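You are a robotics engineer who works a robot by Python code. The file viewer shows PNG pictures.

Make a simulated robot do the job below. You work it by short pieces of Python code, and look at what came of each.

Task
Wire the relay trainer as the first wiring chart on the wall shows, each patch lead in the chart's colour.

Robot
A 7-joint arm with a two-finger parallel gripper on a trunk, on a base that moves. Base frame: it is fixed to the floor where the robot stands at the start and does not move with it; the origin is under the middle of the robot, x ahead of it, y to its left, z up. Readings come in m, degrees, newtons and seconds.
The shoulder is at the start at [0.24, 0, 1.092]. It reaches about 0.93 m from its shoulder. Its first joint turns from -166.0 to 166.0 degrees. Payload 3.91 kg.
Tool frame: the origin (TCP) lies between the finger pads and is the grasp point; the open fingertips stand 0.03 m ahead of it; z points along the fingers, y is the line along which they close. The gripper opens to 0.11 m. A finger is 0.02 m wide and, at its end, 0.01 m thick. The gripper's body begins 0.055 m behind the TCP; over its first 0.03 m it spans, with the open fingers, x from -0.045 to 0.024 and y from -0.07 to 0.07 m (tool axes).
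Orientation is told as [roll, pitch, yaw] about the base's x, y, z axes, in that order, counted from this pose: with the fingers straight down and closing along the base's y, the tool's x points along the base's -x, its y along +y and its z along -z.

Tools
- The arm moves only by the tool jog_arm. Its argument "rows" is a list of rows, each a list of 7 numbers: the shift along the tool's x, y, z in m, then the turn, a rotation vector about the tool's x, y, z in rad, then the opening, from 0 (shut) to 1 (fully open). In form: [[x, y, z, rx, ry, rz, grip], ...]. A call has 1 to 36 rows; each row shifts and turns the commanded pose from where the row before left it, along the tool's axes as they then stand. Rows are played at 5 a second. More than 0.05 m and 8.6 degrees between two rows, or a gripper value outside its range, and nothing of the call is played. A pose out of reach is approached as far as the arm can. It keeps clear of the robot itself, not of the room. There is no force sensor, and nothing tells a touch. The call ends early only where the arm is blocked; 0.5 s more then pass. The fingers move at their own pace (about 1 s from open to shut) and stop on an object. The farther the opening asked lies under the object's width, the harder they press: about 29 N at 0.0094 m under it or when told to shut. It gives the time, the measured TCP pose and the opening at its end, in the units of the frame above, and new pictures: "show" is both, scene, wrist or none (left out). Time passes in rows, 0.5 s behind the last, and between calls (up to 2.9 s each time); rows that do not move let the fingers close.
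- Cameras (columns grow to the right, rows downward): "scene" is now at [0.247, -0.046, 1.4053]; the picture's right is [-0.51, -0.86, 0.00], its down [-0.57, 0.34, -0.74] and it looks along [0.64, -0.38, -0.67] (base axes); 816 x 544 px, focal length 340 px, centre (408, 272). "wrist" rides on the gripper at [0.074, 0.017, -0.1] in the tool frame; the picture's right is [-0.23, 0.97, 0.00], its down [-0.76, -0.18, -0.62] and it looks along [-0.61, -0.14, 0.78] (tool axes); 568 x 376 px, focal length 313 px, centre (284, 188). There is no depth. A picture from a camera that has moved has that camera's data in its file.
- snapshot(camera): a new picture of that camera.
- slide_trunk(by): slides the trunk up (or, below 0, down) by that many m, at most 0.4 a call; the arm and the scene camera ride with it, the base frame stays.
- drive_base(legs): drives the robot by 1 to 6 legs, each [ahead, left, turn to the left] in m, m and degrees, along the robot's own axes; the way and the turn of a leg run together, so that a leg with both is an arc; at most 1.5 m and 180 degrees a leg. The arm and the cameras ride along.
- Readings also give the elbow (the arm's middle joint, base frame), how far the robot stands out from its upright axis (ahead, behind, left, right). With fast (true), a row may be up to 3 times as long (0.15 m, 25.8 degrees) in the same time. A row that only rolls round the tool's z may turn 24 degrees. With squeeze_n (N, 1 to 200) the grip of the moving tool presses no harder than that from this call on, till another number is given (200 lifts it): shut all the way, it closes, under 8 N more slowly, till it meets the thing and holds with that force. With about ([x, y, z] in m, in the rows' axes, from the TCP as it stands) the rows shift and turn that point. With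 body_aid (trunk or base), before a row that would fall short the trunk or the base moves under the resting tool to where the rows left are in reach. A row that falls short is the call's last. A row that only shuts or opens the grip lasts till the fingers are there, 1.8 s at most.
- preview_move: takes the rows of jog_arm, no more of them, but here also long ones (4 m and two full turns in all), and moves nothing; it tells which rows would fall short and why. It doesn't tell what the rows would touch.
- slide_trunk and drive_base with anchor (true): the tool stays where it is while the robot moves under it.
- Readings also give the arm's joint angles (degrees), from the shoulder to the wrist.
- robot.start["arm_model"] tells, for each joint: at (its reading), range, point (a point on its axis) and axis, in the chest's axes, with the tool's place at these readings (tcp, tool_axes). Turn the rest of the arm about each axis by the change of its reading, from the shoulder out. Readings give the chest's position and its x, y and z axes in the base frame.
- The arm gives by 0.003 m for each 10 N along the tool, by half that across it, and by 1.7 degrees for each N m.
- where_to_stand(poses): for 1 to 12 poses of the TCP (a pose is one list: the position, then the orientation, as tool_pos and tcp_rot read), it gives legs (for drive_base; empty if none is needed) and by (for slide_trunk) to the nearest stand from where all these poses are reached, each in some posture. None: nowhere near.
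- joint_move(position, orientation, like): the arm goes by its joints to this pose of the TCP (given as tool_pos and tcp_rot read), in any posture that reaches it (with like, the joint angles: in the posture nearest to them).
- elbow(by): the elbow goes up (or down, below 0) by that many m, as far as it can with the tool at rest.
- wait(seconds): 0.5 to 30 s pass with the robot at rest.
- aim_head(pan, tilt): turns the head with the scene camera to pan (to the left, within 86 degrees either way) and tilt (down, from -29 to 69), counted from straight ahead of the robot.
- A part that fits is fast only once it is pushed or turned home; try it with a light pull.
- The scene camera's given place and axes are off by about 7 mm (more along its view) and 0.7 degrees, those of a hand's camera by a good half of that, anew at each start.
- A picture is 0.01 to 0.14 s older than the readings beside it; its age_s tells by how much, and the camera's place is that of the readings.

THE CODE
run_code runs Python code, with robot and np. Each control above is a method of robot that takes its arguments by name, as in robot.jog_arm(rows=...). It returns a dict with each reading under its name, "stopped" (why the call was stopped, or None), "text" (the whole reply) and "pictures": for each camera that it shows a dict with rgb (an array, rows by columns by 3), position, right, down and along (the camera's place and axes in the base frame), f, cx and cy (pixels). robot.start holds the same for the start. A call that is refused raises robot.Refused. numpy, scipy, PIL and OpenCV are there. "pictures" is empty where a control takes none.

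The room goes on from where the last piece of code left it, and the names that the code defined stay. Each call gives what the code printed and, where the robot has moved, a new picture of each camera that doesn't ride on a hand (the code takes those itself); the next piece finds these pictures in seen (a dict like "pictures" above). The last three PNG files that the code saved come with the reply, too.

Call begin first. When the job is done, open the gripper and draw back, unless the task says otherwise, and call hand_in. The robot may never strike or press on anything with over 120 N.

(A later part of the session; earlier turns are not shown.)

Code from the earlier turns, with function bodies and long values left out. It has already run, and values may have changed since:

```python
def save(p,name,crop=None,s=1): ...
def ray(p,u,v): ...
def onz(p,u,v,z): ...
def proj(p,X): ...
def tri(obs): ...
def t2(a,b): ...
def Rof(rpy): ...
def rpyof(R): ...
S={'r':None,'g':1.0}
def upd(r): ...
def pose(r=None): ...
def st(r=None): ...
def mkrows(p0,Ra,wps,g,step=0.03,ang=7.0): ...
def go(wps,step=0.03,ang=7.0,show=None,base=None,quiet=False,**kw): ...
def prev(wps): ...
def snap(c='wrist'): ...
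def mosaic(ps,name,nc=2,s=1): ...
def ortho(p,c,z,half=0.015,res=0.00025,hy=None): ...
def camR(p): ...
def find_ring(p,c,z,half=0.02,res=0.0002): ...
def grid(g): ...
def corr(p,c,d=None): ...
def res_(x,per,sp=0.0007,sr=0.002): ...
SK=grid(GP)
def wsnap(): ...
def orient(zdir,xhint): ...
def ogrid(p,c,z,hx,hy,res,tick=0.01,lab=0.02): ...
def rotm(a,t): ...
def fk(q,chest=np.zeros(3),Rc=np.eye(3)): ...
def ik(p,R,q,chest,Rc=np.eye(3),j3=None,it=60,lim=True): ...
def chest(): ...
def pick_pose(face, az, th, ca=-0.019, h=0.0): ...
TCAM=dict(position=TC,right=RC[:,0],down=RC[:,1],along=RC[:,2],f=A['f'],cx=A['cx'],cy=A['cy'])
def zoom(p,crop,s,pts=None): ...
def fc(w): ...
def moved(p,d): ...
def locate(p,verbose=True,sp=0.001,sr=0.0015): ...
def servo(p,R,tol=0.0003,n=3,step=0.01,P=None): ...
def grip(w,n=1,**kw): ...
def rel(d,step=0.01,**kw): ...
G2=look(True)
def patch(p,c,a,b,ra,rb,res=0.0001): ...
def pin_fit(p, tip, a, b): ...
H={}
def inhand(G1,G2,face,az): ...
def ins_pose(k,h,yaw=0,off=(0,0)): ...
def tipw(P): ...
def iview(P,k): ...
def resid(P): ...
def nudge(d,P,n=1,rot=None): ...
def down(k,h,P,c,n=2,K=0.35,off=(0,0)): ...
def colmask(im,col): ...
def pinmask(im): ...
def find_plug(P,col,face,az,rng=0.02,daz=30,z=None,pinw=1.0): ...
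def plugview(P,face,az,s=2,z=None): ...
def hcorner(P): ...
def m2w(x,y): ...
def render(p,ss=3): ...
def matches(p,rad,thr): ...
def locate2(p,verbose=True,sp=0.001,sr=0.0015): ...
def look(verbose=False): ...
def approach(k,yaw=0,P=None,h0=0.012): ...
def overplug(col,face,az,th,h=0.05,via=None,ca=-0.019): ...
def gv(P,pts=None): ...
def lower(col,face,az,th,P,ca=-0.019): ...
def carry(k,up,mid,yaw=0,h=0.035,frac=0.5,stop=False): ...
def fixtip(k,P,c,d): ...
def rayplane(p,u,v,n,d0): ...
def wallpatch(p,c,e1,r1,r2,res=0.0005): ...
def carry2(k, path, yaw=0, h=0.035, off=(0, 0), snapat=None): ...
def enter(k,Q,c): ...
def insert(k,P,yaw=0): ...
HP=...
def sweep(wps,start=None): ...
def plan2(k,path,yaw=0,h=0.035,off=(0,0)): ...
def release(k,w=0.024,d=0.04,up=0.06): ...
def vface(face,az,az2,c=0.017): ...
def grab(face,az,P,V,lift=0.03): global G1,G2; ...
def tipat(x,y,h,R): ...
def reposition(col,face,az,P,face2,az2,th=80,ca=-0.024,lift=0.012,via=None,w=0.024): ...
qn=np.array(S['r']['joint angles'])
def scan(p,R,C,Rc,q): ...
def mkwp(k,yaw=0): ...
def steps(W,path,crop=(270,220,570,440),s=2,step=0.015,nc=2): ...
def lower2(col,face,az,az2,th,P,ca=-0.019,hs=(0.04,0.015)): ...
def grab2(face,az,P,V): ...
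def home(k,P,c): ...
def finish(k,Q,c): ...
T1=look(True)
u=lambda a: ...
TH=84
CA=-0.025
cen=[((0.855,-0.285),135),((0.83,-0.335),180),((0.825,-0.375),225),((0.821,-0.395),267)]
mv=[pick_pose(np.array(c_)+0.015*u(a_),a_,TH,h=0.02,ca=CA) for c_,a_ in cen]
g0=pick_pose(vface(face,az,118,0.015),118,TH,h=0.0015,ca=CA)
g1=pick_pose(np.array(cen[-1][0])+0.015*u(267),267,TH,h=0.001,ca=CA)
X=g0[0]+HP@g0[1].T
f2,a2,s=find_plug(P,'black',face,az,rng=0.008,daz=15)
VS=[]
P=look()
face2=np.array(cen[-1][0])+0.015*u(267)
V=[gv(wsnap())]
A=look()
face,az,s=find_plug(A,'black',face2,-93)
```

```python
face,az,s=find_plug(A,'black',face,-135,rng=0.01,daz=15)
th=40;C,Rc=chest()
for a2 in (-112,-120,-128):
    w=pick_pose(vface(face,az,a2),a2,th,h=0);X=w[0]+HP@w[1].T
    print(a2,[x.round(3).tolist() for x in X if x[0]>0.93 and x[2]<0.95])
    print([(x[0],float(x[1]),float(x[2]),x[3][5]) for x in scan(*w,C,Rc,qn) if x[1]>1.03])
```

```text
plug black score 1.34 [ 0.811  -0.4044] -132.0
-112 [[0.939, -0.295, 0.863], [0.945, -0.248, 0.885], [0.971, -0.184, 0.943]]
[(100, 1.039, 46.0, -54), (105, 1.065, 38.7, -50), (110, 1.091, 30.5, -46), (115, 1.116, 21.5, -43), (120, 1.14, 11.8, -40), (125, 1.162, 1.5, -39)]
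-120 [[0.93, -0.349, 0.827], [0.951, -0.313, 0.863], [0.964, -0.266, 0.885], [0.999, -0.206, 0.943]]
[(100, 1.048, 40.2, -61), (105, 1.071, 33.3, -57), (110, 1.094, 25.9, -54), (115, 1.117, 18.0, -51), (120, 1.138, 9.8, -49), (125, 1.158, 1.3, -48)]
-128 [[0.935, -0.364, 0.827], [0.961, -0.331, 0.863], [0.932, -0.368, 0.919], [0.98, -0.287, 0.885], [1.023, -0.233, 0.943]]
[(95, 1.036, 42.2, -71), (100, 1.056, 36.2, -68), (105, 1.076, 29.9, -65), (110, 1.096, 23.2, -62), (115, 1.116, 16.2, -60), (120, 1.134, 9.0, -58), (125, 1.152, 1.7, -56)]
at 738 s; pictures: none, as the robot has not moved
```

```python
A2=-115
pk=pick_pose(vface(face,az,A2),A2,th,h=0.075);sweep([pk]);prev([pk])
r=go([pk]);assert not r['stopped']
if r['elbow'][2]<1.09: upd(robot.elbow(by=0.06));st()
A=look(True);face,az,s=find_plug(A,'black',face,az);save(plugview(A,face,az),'c.png')
P,face,az,V=lower2('black',face,az,A2,th,A,hs=(0.045,0.028,0.013));st();save(zoom(snap('scene'),(340,220,560,400),5),'b.png')
```

```text
max x 0.982 min y -0.48 min z 0.902 max y by poster None
every row is in reach
t 740.4 pos [0.8298, -0.3755, 0.9027] rot [0.1, 50.0, 65.4] w 0.0281 q [-30.7, 70.0, 89.9, 90.5, -114.2, -64.0, -114.6] elb [0.6841, 0.063, 1.0452]
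t 741.5 pos [0.8291, -0.3744, 0.9018] rot [0.1, 50.0, 65.4] w 0.0281 q [-29.7, 81.1, 101.1, 90.6, -128.9, -54.2, -107.6] elb [0.7008, 0.0652, 1.1068]
no panel features
no rings
plug black score 1.35 [ 0.811  -0.4046] -133.0
t 743.2 pos [0.8312, -0.3758, 0.8734] rot [0.0, 50.0, 65.0] w 0.0281 q [-28.7, 77.9, 101.9, 87.6, -127.4, -54.6, -105.1] elb [0.6988, 0.0559, 1.0869]
plug black score 1.31 [ 0.8112 -0.4039] -133.5
t 743.9 pos [0.8297, -0.3738, 0.8562] rot [0.1, 50.1, 64.8] w 0.0281 q [-28.5, 76.2, 102.5, 86.4, -126.5, -54.4, -103.8] elb [0.6975, 0.0545, 1.0751]
plug black score 1.31 [ 0.8103 -0.4048] -133.0
t 744.7 pos [0.8301, -0.3745, 0.8396] rot [0.1, 50.1, 64.9] w 0.0281 q [-28.2, 74.6, 103.0, 85.1, -125.8, -54.2, -102.6] elb [0.6976, 0.0532, 1.068]
plug black score 1.28 [ 0.8106 -0.405 ] -133.0
plug black score 1.27 [ 0.8105 -0.4043] -133.0
corner height 3.65 0
t 746.1 pos [0.8291, -0.3757, 0.8312] rot [0.1, 50.0, 65.6] w 0.0281 q [-28.2, 73.7, 103.5, 84.8, -125.1, -53.4, -102.6] elb [0.6958, 0.0512, 1.0594]
at 746 s; pictures: scene, c.png, a.png, b.png
```

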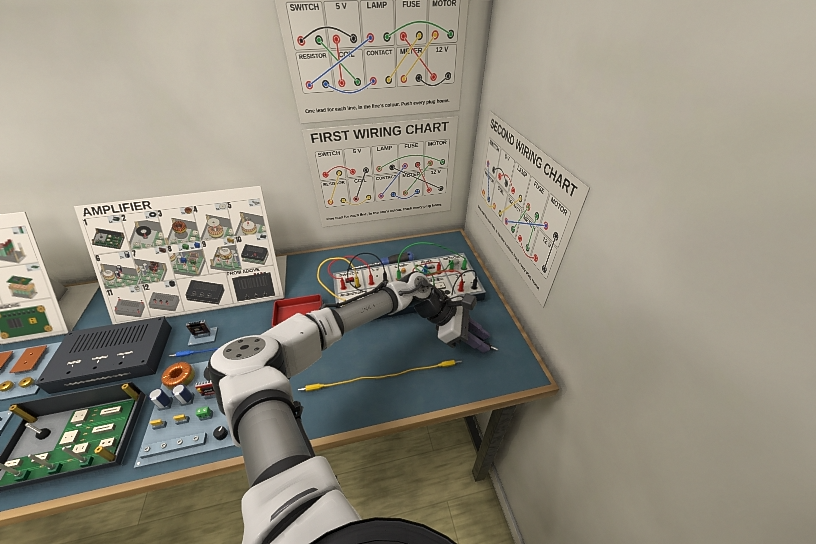

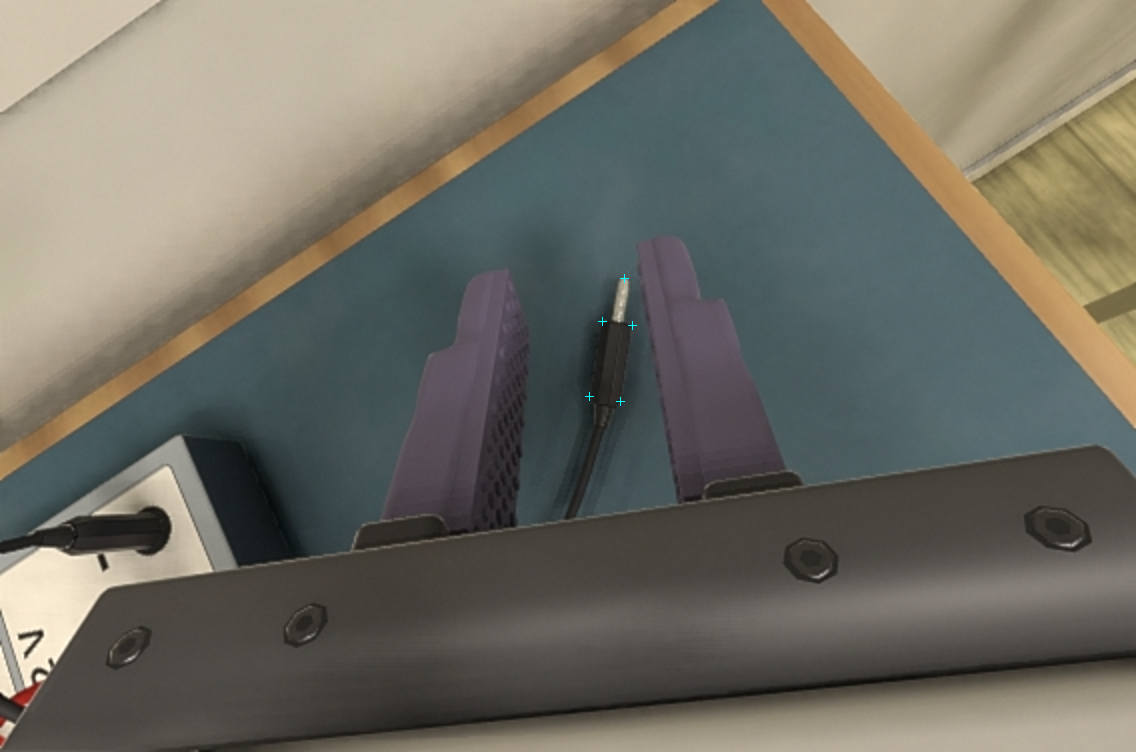

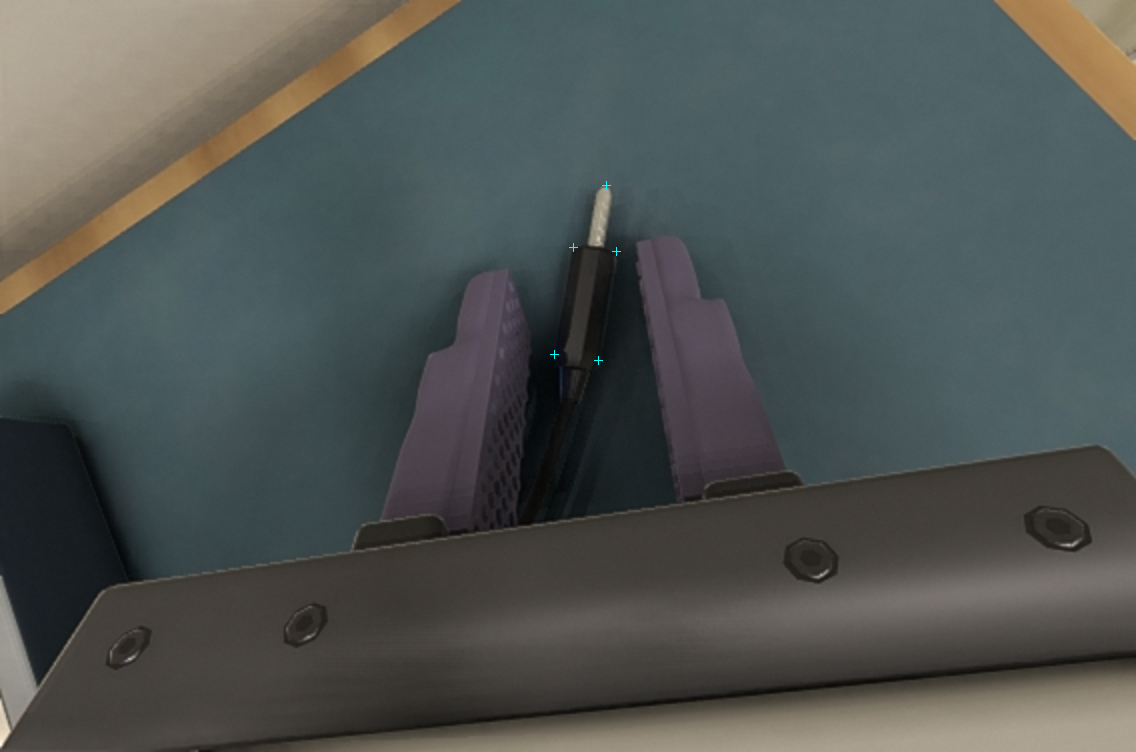

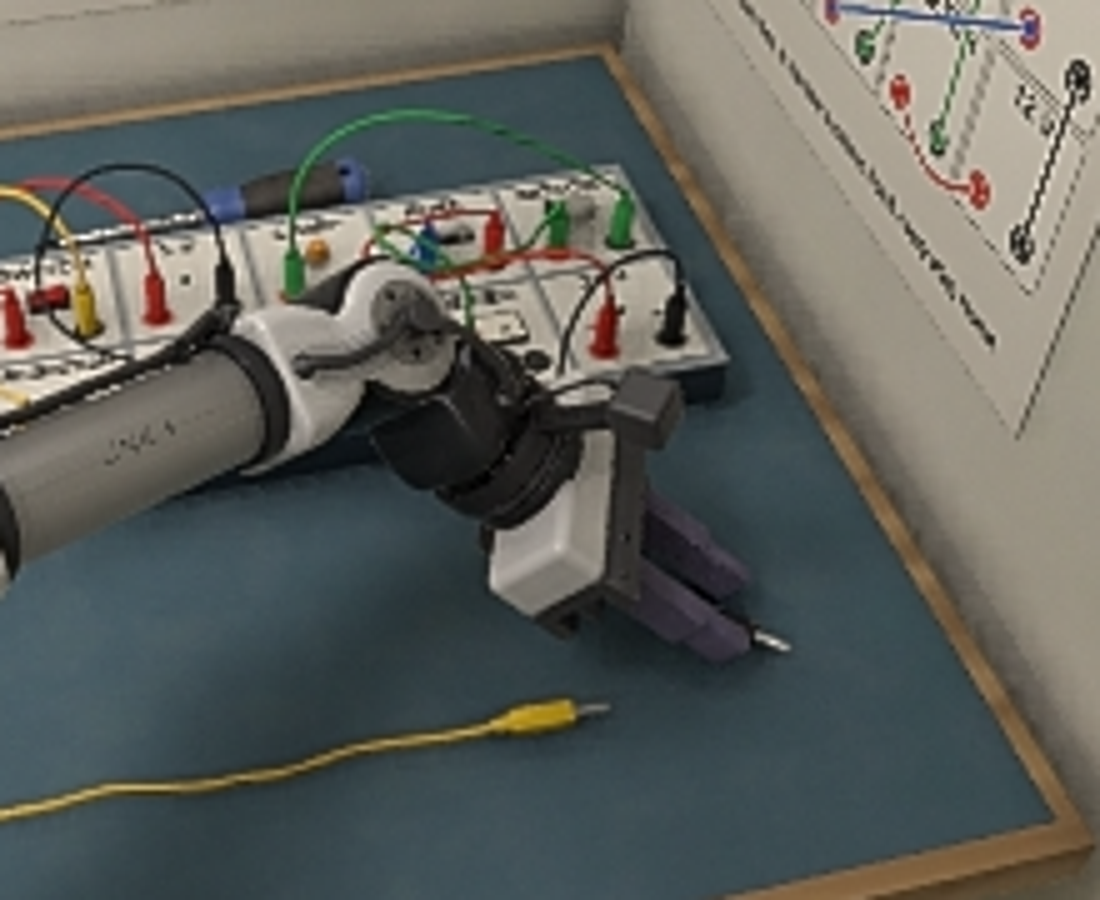

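```python
nudge([0,0,-0.0012],P,1);P=look();print(hcorner(P))
grab2(vface(face,az,A2),A2,P,V)
path=[([0.85,-0.35,0.90],0.15),([0.89,-0.31,0.95],0.6),([0.96,-0.285,0.995],0.95),([1.055,-0.276,0.995],1.0)]
plan2('B5',path,0)
```

```text
0.001043548706851083
pinch 0.0106 1.83
no panel features
no rings
grip 0.0099 corner -1.05 -1.41 sd 0.7
in hand [0.0175 0.0008 0.0534] [ 0.6458 -0.      0.7635] {'da': np.float64(0.45), 'db': np.float64(-1.72), 'ang': np.float64(-0.9), 'width': np.float64(3.6)} px [281.965   89.4608]
in hand [0.0176 0.0008 0.0535] [ 0.6458 -0.      0.7635] {'da': np.float64(0.55), 'db': np.float64(-1.69), 'ang': np.float64(-1.1), 'width': np.float64(4.0)} px [281.8498  89.2997]
t 752.1 pos [0.8291, -0.3766, 0.8552] rot [0.0, 49.8, 65.5] w 0.0099 q [-28.7, 75.7, 102.0, 87.0, -124.8, -54.2, -105.4] elb [0.6968, 0.0546, 1.074]
max x 1.044 min y -0.384 min z 0.855 max y by poster None
every row is in reach
at 752 s; pictures: scene, b.png
```

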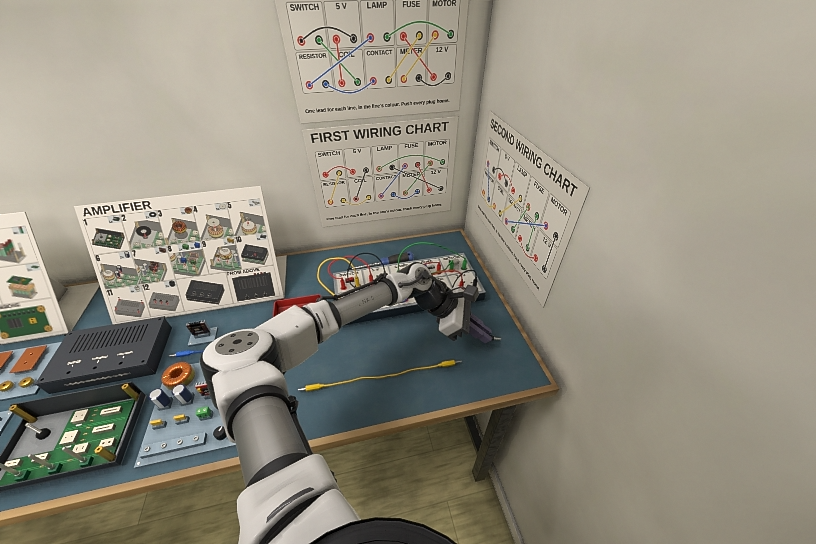

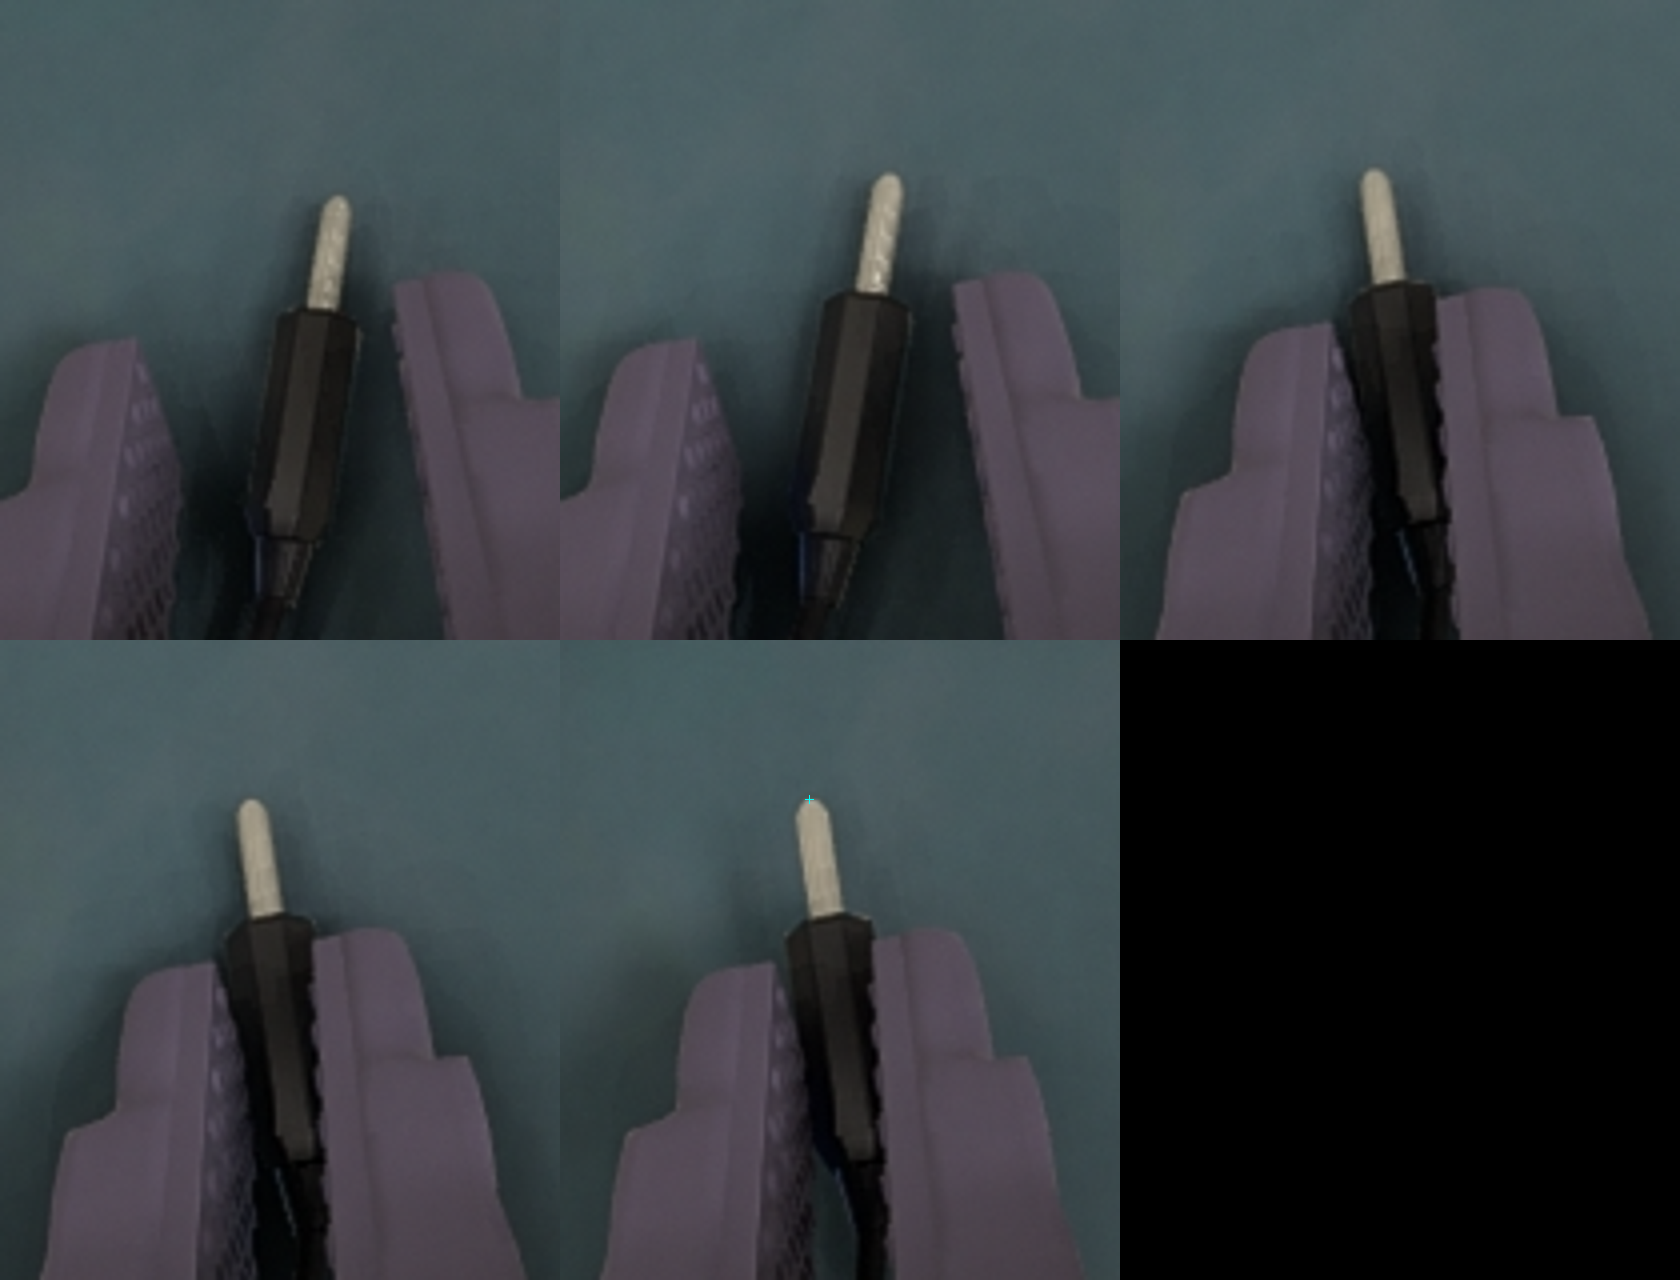

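```python
S2=snap('scene');save(zoom(S2,(380,230,480,310),12),'a.png');save(zoom(T1,(260,90,420,210),8),'b.png')
for z in (0.87,0.88,0.89,0.90,0.91,0.92):
    a=onz(T1,925/2.5,365/2.5,z);b=onz(T1,945/2.5,365/2.5,z);print(z,a.round(3),((proj(S2,a)-[380,230]+.5)*12).round(),b.round(3),((proj(S2,b)-[380,230]+.5)*12).round())
print(SK['B5'],((proj(S2,SK['B5'])-[380,230]+.5)*12).round())
```

```text
0.87 [ 1.034 -0.26   0.87 ] [272. 570.] [ 1.035 -0.252  0.87 ] [237. 575.]
0.88 [ 1.028 -0.262  0.88 ] [291. 553.] [ 1.029 -0.255  0.88 ] [257. 558.]
0.89 [ 1.022 -0.265  0.89 ] [310. 536.] [ 1.022 -0.258  0.89 ] [278. 540.]
0.9 [ 1.016 -0.268  0.9  ] [330. 517.] [ 1.016 -0.261  0.9  ] [299. 522.]
0.91 [ 1.01  -0.271  0.91 ] [350. 499.] [ 1.01  -0.264  0.91 ] [320. 503.]
0.92 [ 1.003 -0.274  0.92 ] [371. 480.] [ 1.004 -0.267  0.92 ] [342. 484.]
[ 1.0649 -0.2784  0.836 ] [319. 577.]
at 752 s; pictures: a.png, b.png
```

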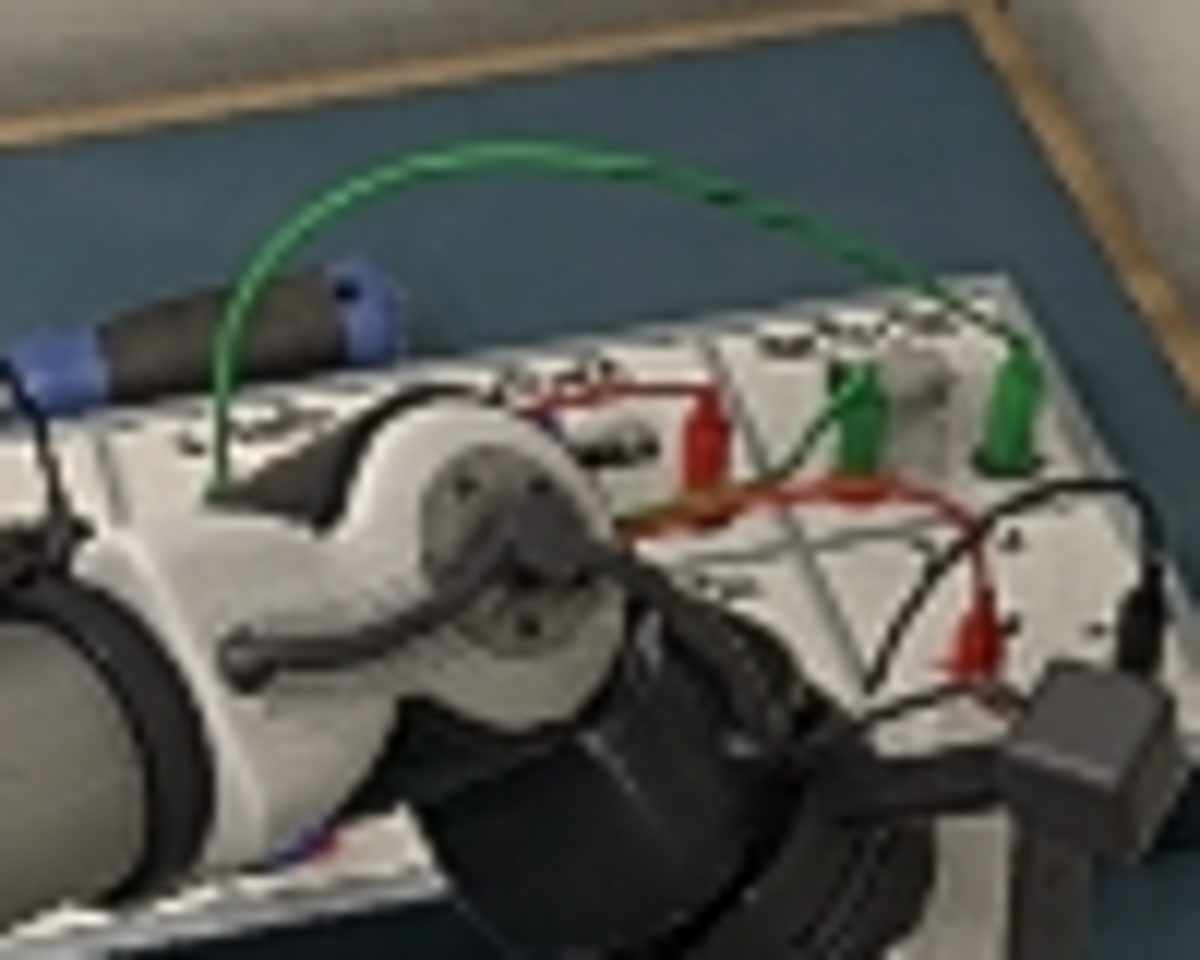

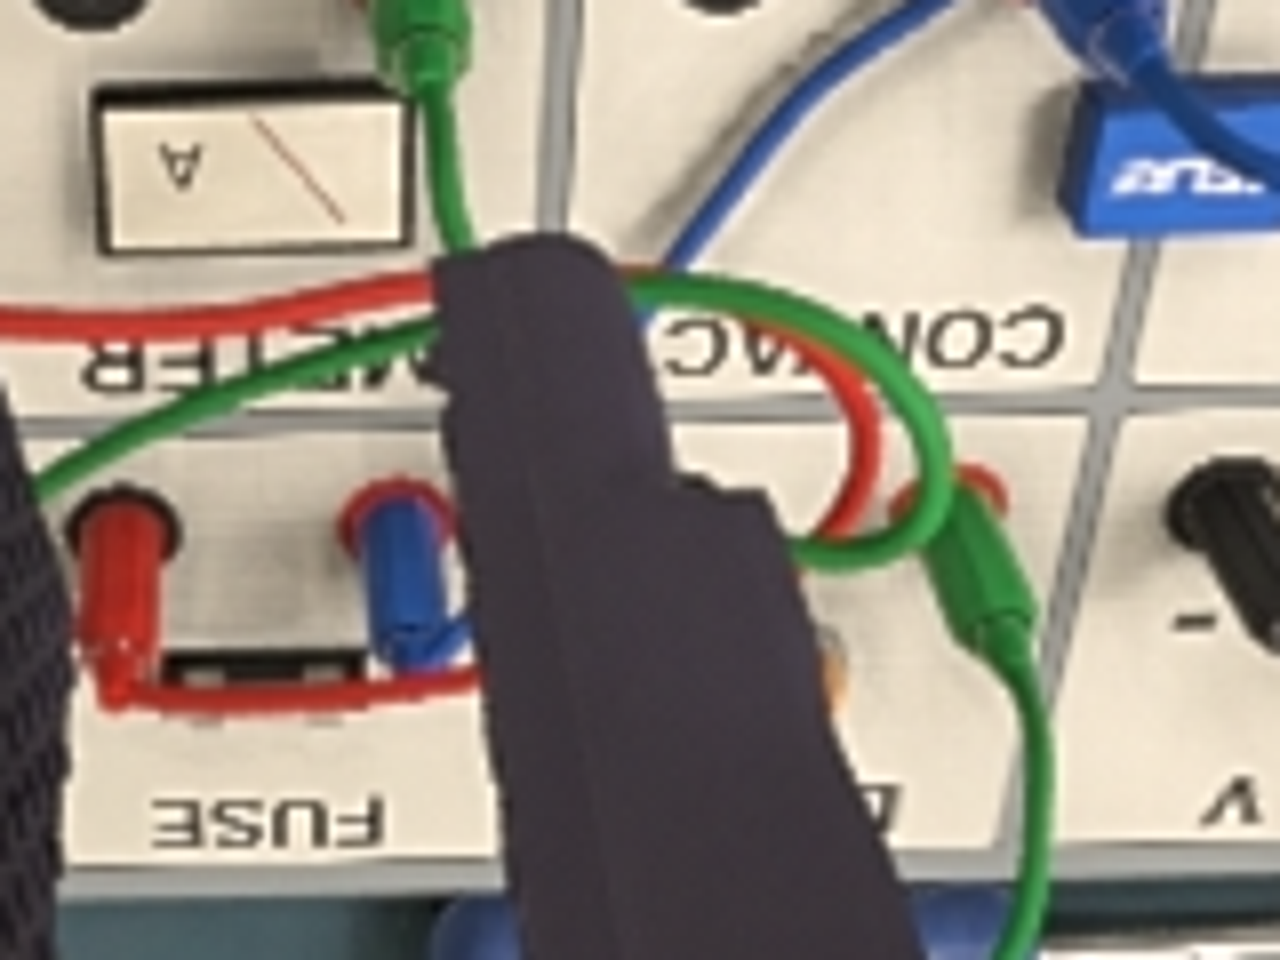

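```python
W=mkwp('B5');VV=[];VS=[]
path=[([0.85,-0.36,0.90],0.15),([0.89,-0.33,0.95],0.6),([0.96,-0.30,0.992],0.95)]
for q,f in path:
    r=go([W(q,f)],step=0.015)
    if r['stopped']:raise Exception('stop')
    if r['elbow'][2]<1.10: upd(robot.elbow(by=0.06));st()
    VV.append(wsnap());VS.append(zoom(snap('scene'),(360,190,560,370),4))
mosaic(VV[1:],'a.png',nc=2,s=1.4);mosaic(VS,'b.png',nc=2)
```

```text
t 753.6 pos [0.8437, -0.3647, 0.9188] rot [-8.6, 37.2, 51.9] w 0.0099 q [-27.4, 86.3, 99.4, 91.0, -119.5, -58.8, -107.0] elb [0.7113, 0.0546, 1.1395]
t 755.7 pos [0.8741, -0.336, 0.9612] rot [-12.9, -4.7, 26.1] w 0.0099 q [-22.5, 106.4, 104.5, 100.5, -96.5, -61.5, -102.4] elb [0.7101, 0.0207, 1.2566]
t 757.3 pos [0.9386, -0.3029, 0.9909] rot [-3.3, -36.4, 4.7] w 0.0099 q [-23.2, 108.6, 106.2, 105.3, -65.4, -66.0, -95.7] elb [0.706, 0.0242, 1.2696]
at 757 s; pictures: scene, a.png, b.png
```

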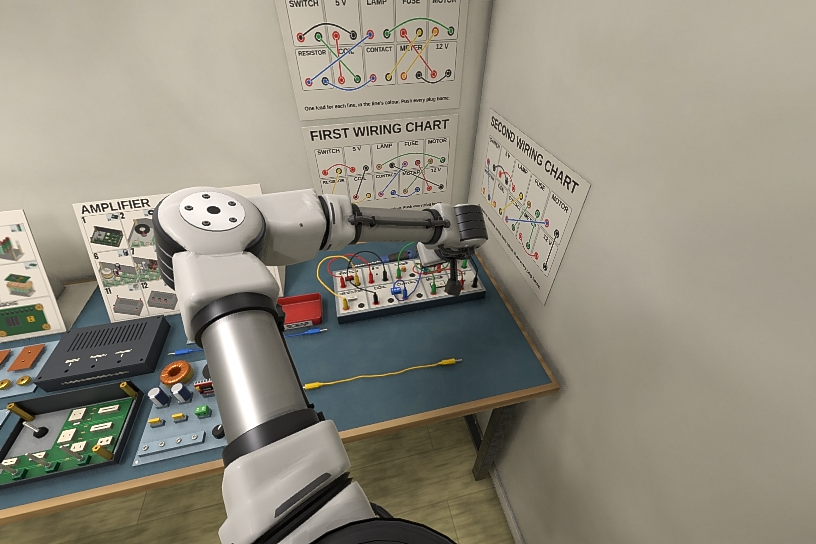

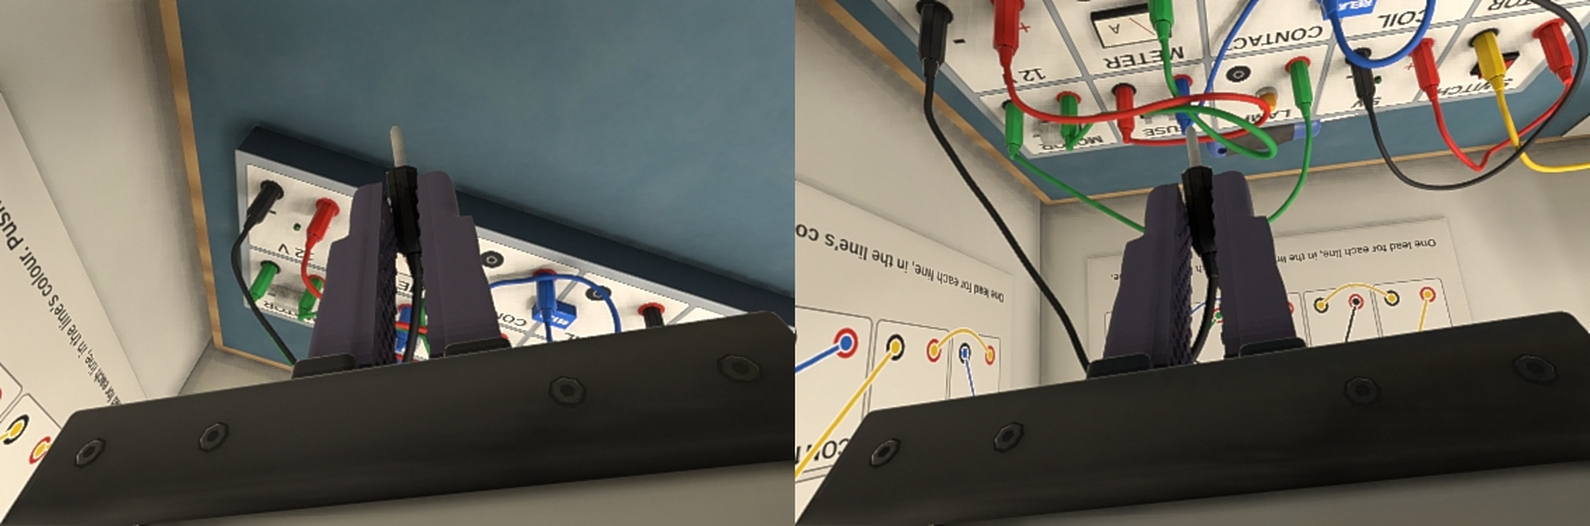

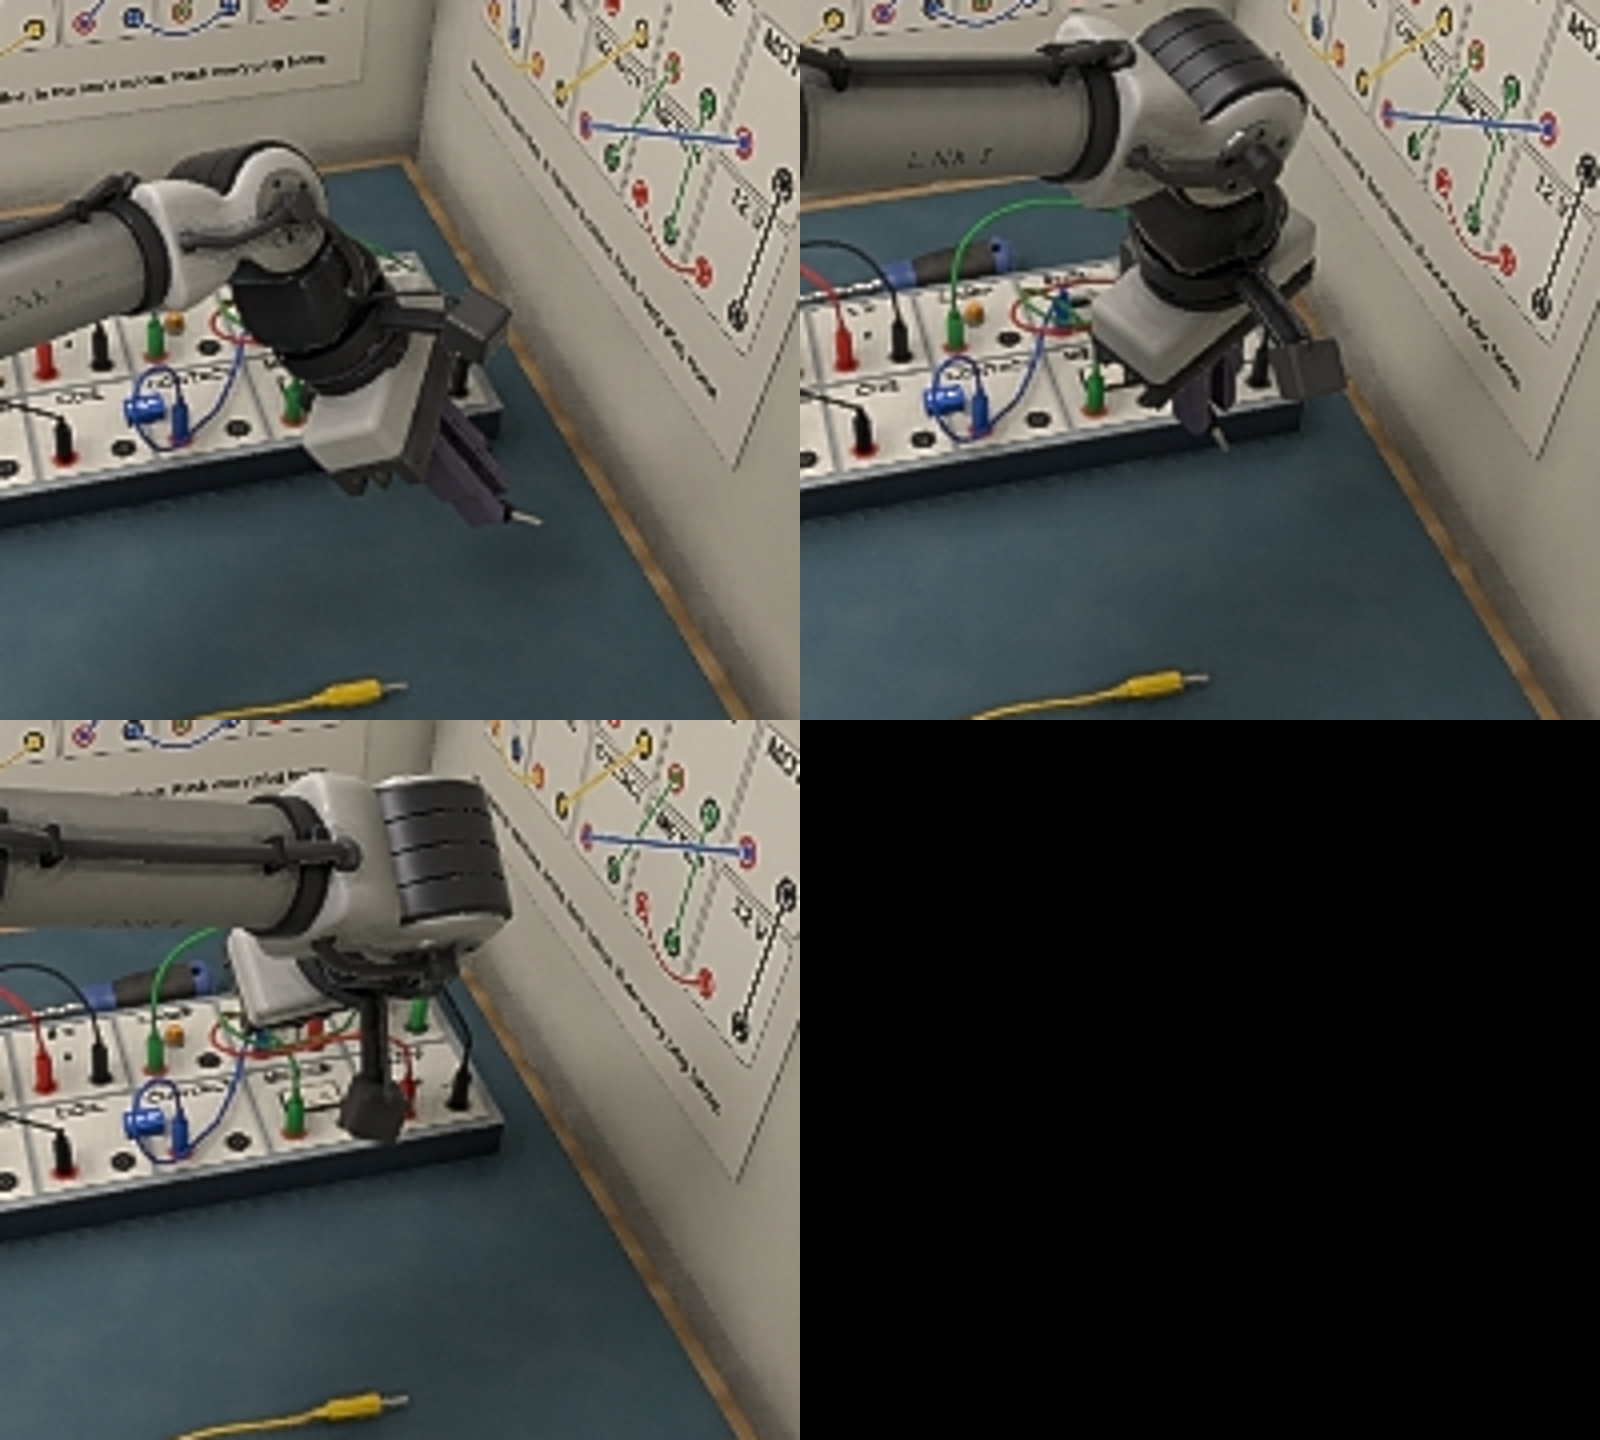

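```python
VV=[]
for q,f in [([1.02,-0.295,0.99],1.0),([1.06,-0.283,0.965],1.0)]:
    r=go([W(q,f)],step=0.012)
    if r['stopped']:raise Exception('stop')
    VV.append(wsnap())
go([ins_pose('B5',0.045,0)],step=0.01);B=look(True);VV.append(B)
go([ins_pose('B5',0.024,0)],step=0.01,base=B['toolc']);B=look(True);VV.append(B)
mosaic(VV,'a.png',nc=2,s=1.4);save(zoom(snap('scene'),(360,190,560,370),5),'b.png');save(np.hstack([gv(G2),gv(B,[proj(TCAM,H['tip'])])]),'c.png')
```

```text
t 759.0 pos [0.9981, -0.2947, 0.9872] rot [-0.2, -40.2, 0.2] w 0.0099 q [-21.0, 106.4, 108.5, 95.7, -62.3, -62.2, -87.5] elb [0.7111, 0.0133, 1.2545]
t 760.4 pos [1.0379, -0.2864, 0.9617] rot [-0.2, -40.2, 0.2] w 0.0099 q [-19.1, 102.9, 110.7, 87.1, -62.0, -58.0, -82.6] elb [0.7197, 0.0042, 1.2311]
t 761.4 pos [1.0447, -0.2766, 0.9341] rot [0.5, -40.3, -0.2] w 0.0099 q [-19.1, 100.0, 112.1, 85.6, -59.1, -56.8, -82.9] elb [0.7235, 0.0076, 1.2077]
3 of 4 features; corr [ 0.32  1.48  0.17 -1.22 -0.71  1.33] sd [0.24 0.39 0.27]
t 762.4 pos [1.0432, -0.2788, 0.911] rot [-0.1, -40.2, -0.3] w 0.0099 q [-18.5, 98.3, 113.5, 84.8, -57.3, -55.2, -84.1] elb [0.7239, 0.005, 1.2009]
5 of 5 features; corr [ 0.72  0.78  0.77  0.56 -0.56  0.58] sd [0.2  0.24 0.24]
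at 762 s; pictures: scene, a.png, b.png, c.png
```

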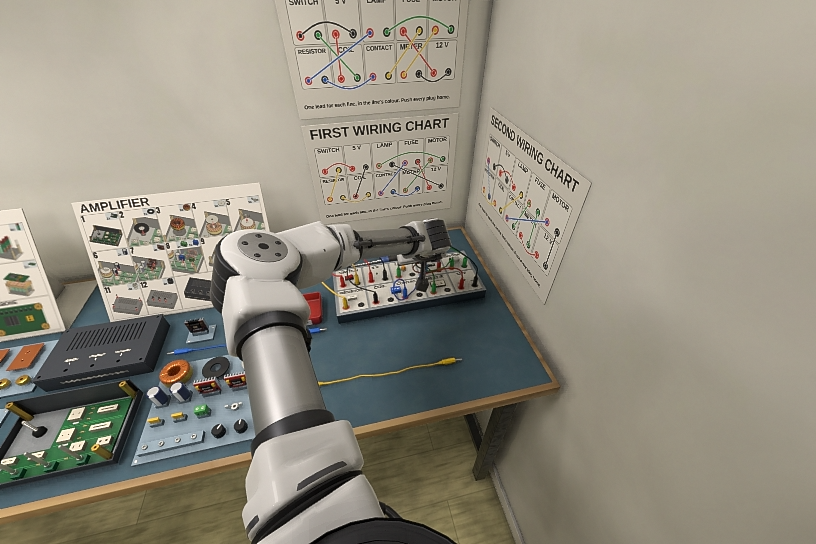

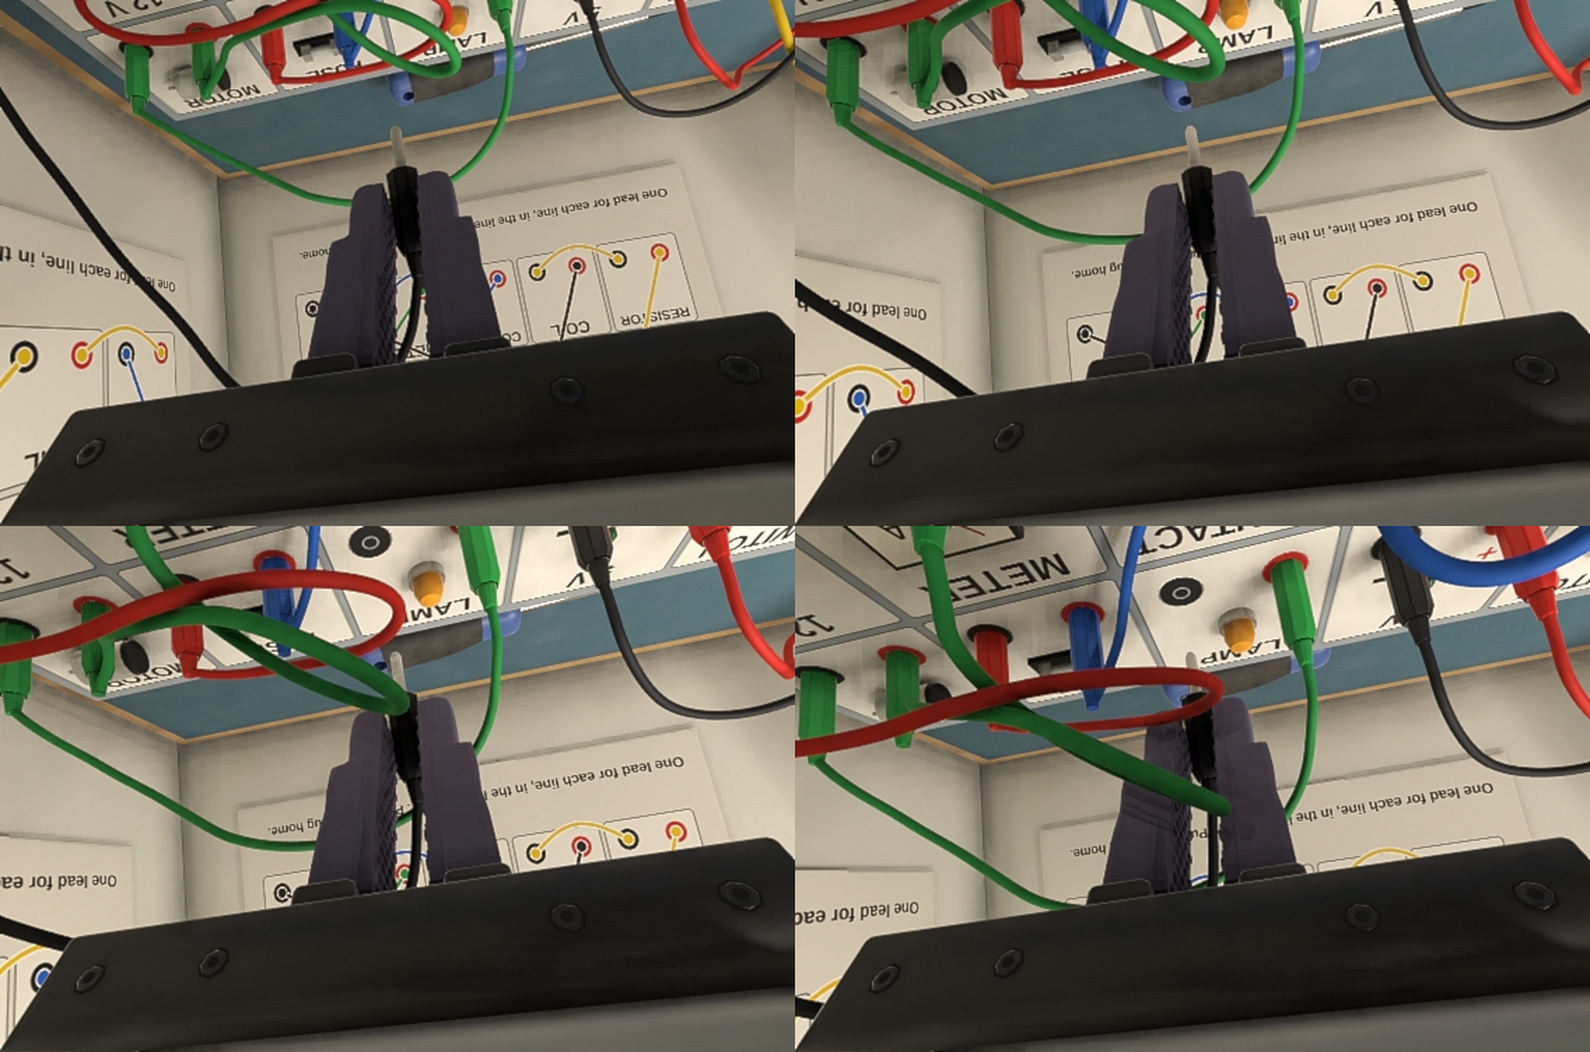

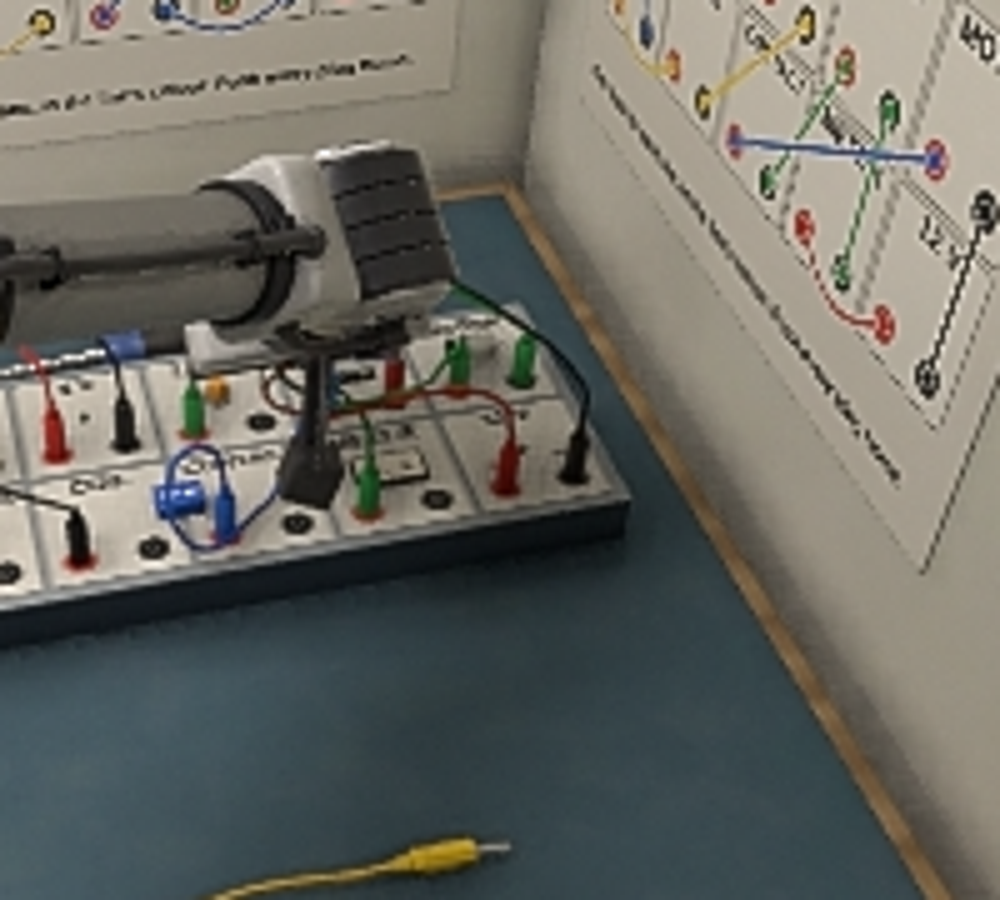

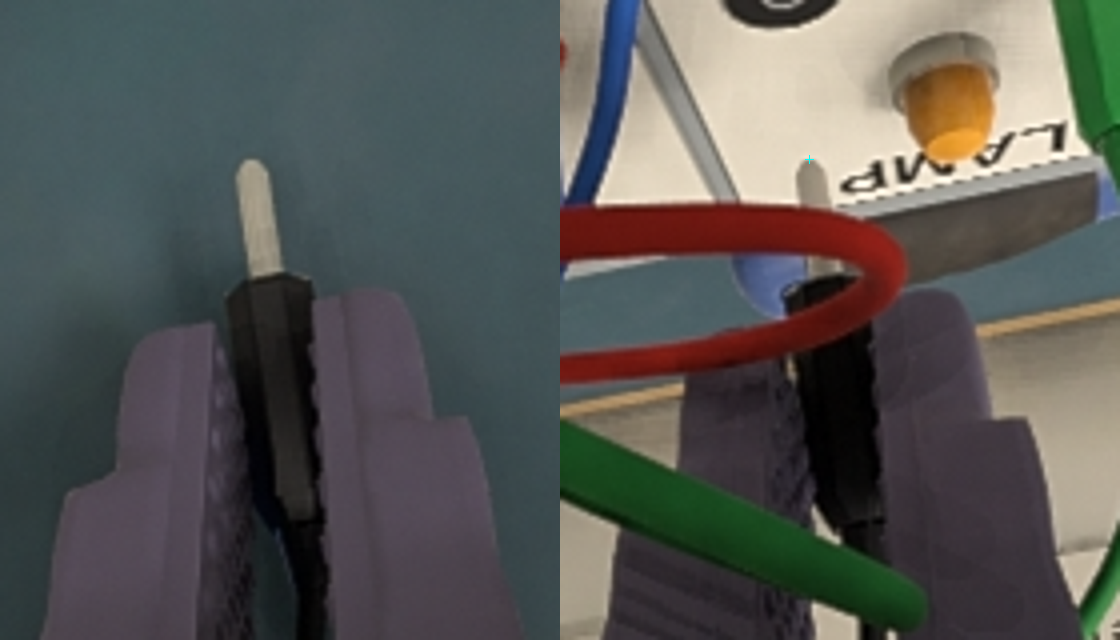

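```python
H['tip'][1]+=0.0002
Q,c=approach('B5',0,B);save(Q,'a.png',s=2);save(iview(Q,'B5'),'b.png');print(np.sqrt(np.diag(Q['cov']))[:3]*1000 if 'cov' in Q else None)
```

```text
tip at [-0.85  0.45 11.86] axis [-0.06 -0.06] 6
h 7.0: tip at [0.01 0.24 6.84] cmd [0. 0. 7.] axis [-0.21  0.04] 8 rings, w 0.0099
h 3.0: tip at [0.22 0.26 3.04] cmd [0. 0. 3.] axis [-0.11 -0.02] 8 rings, w 0.0099
[0.1255 0.1856 0.1868]
at 764 s; pictures: scene, a.png, b.png
```

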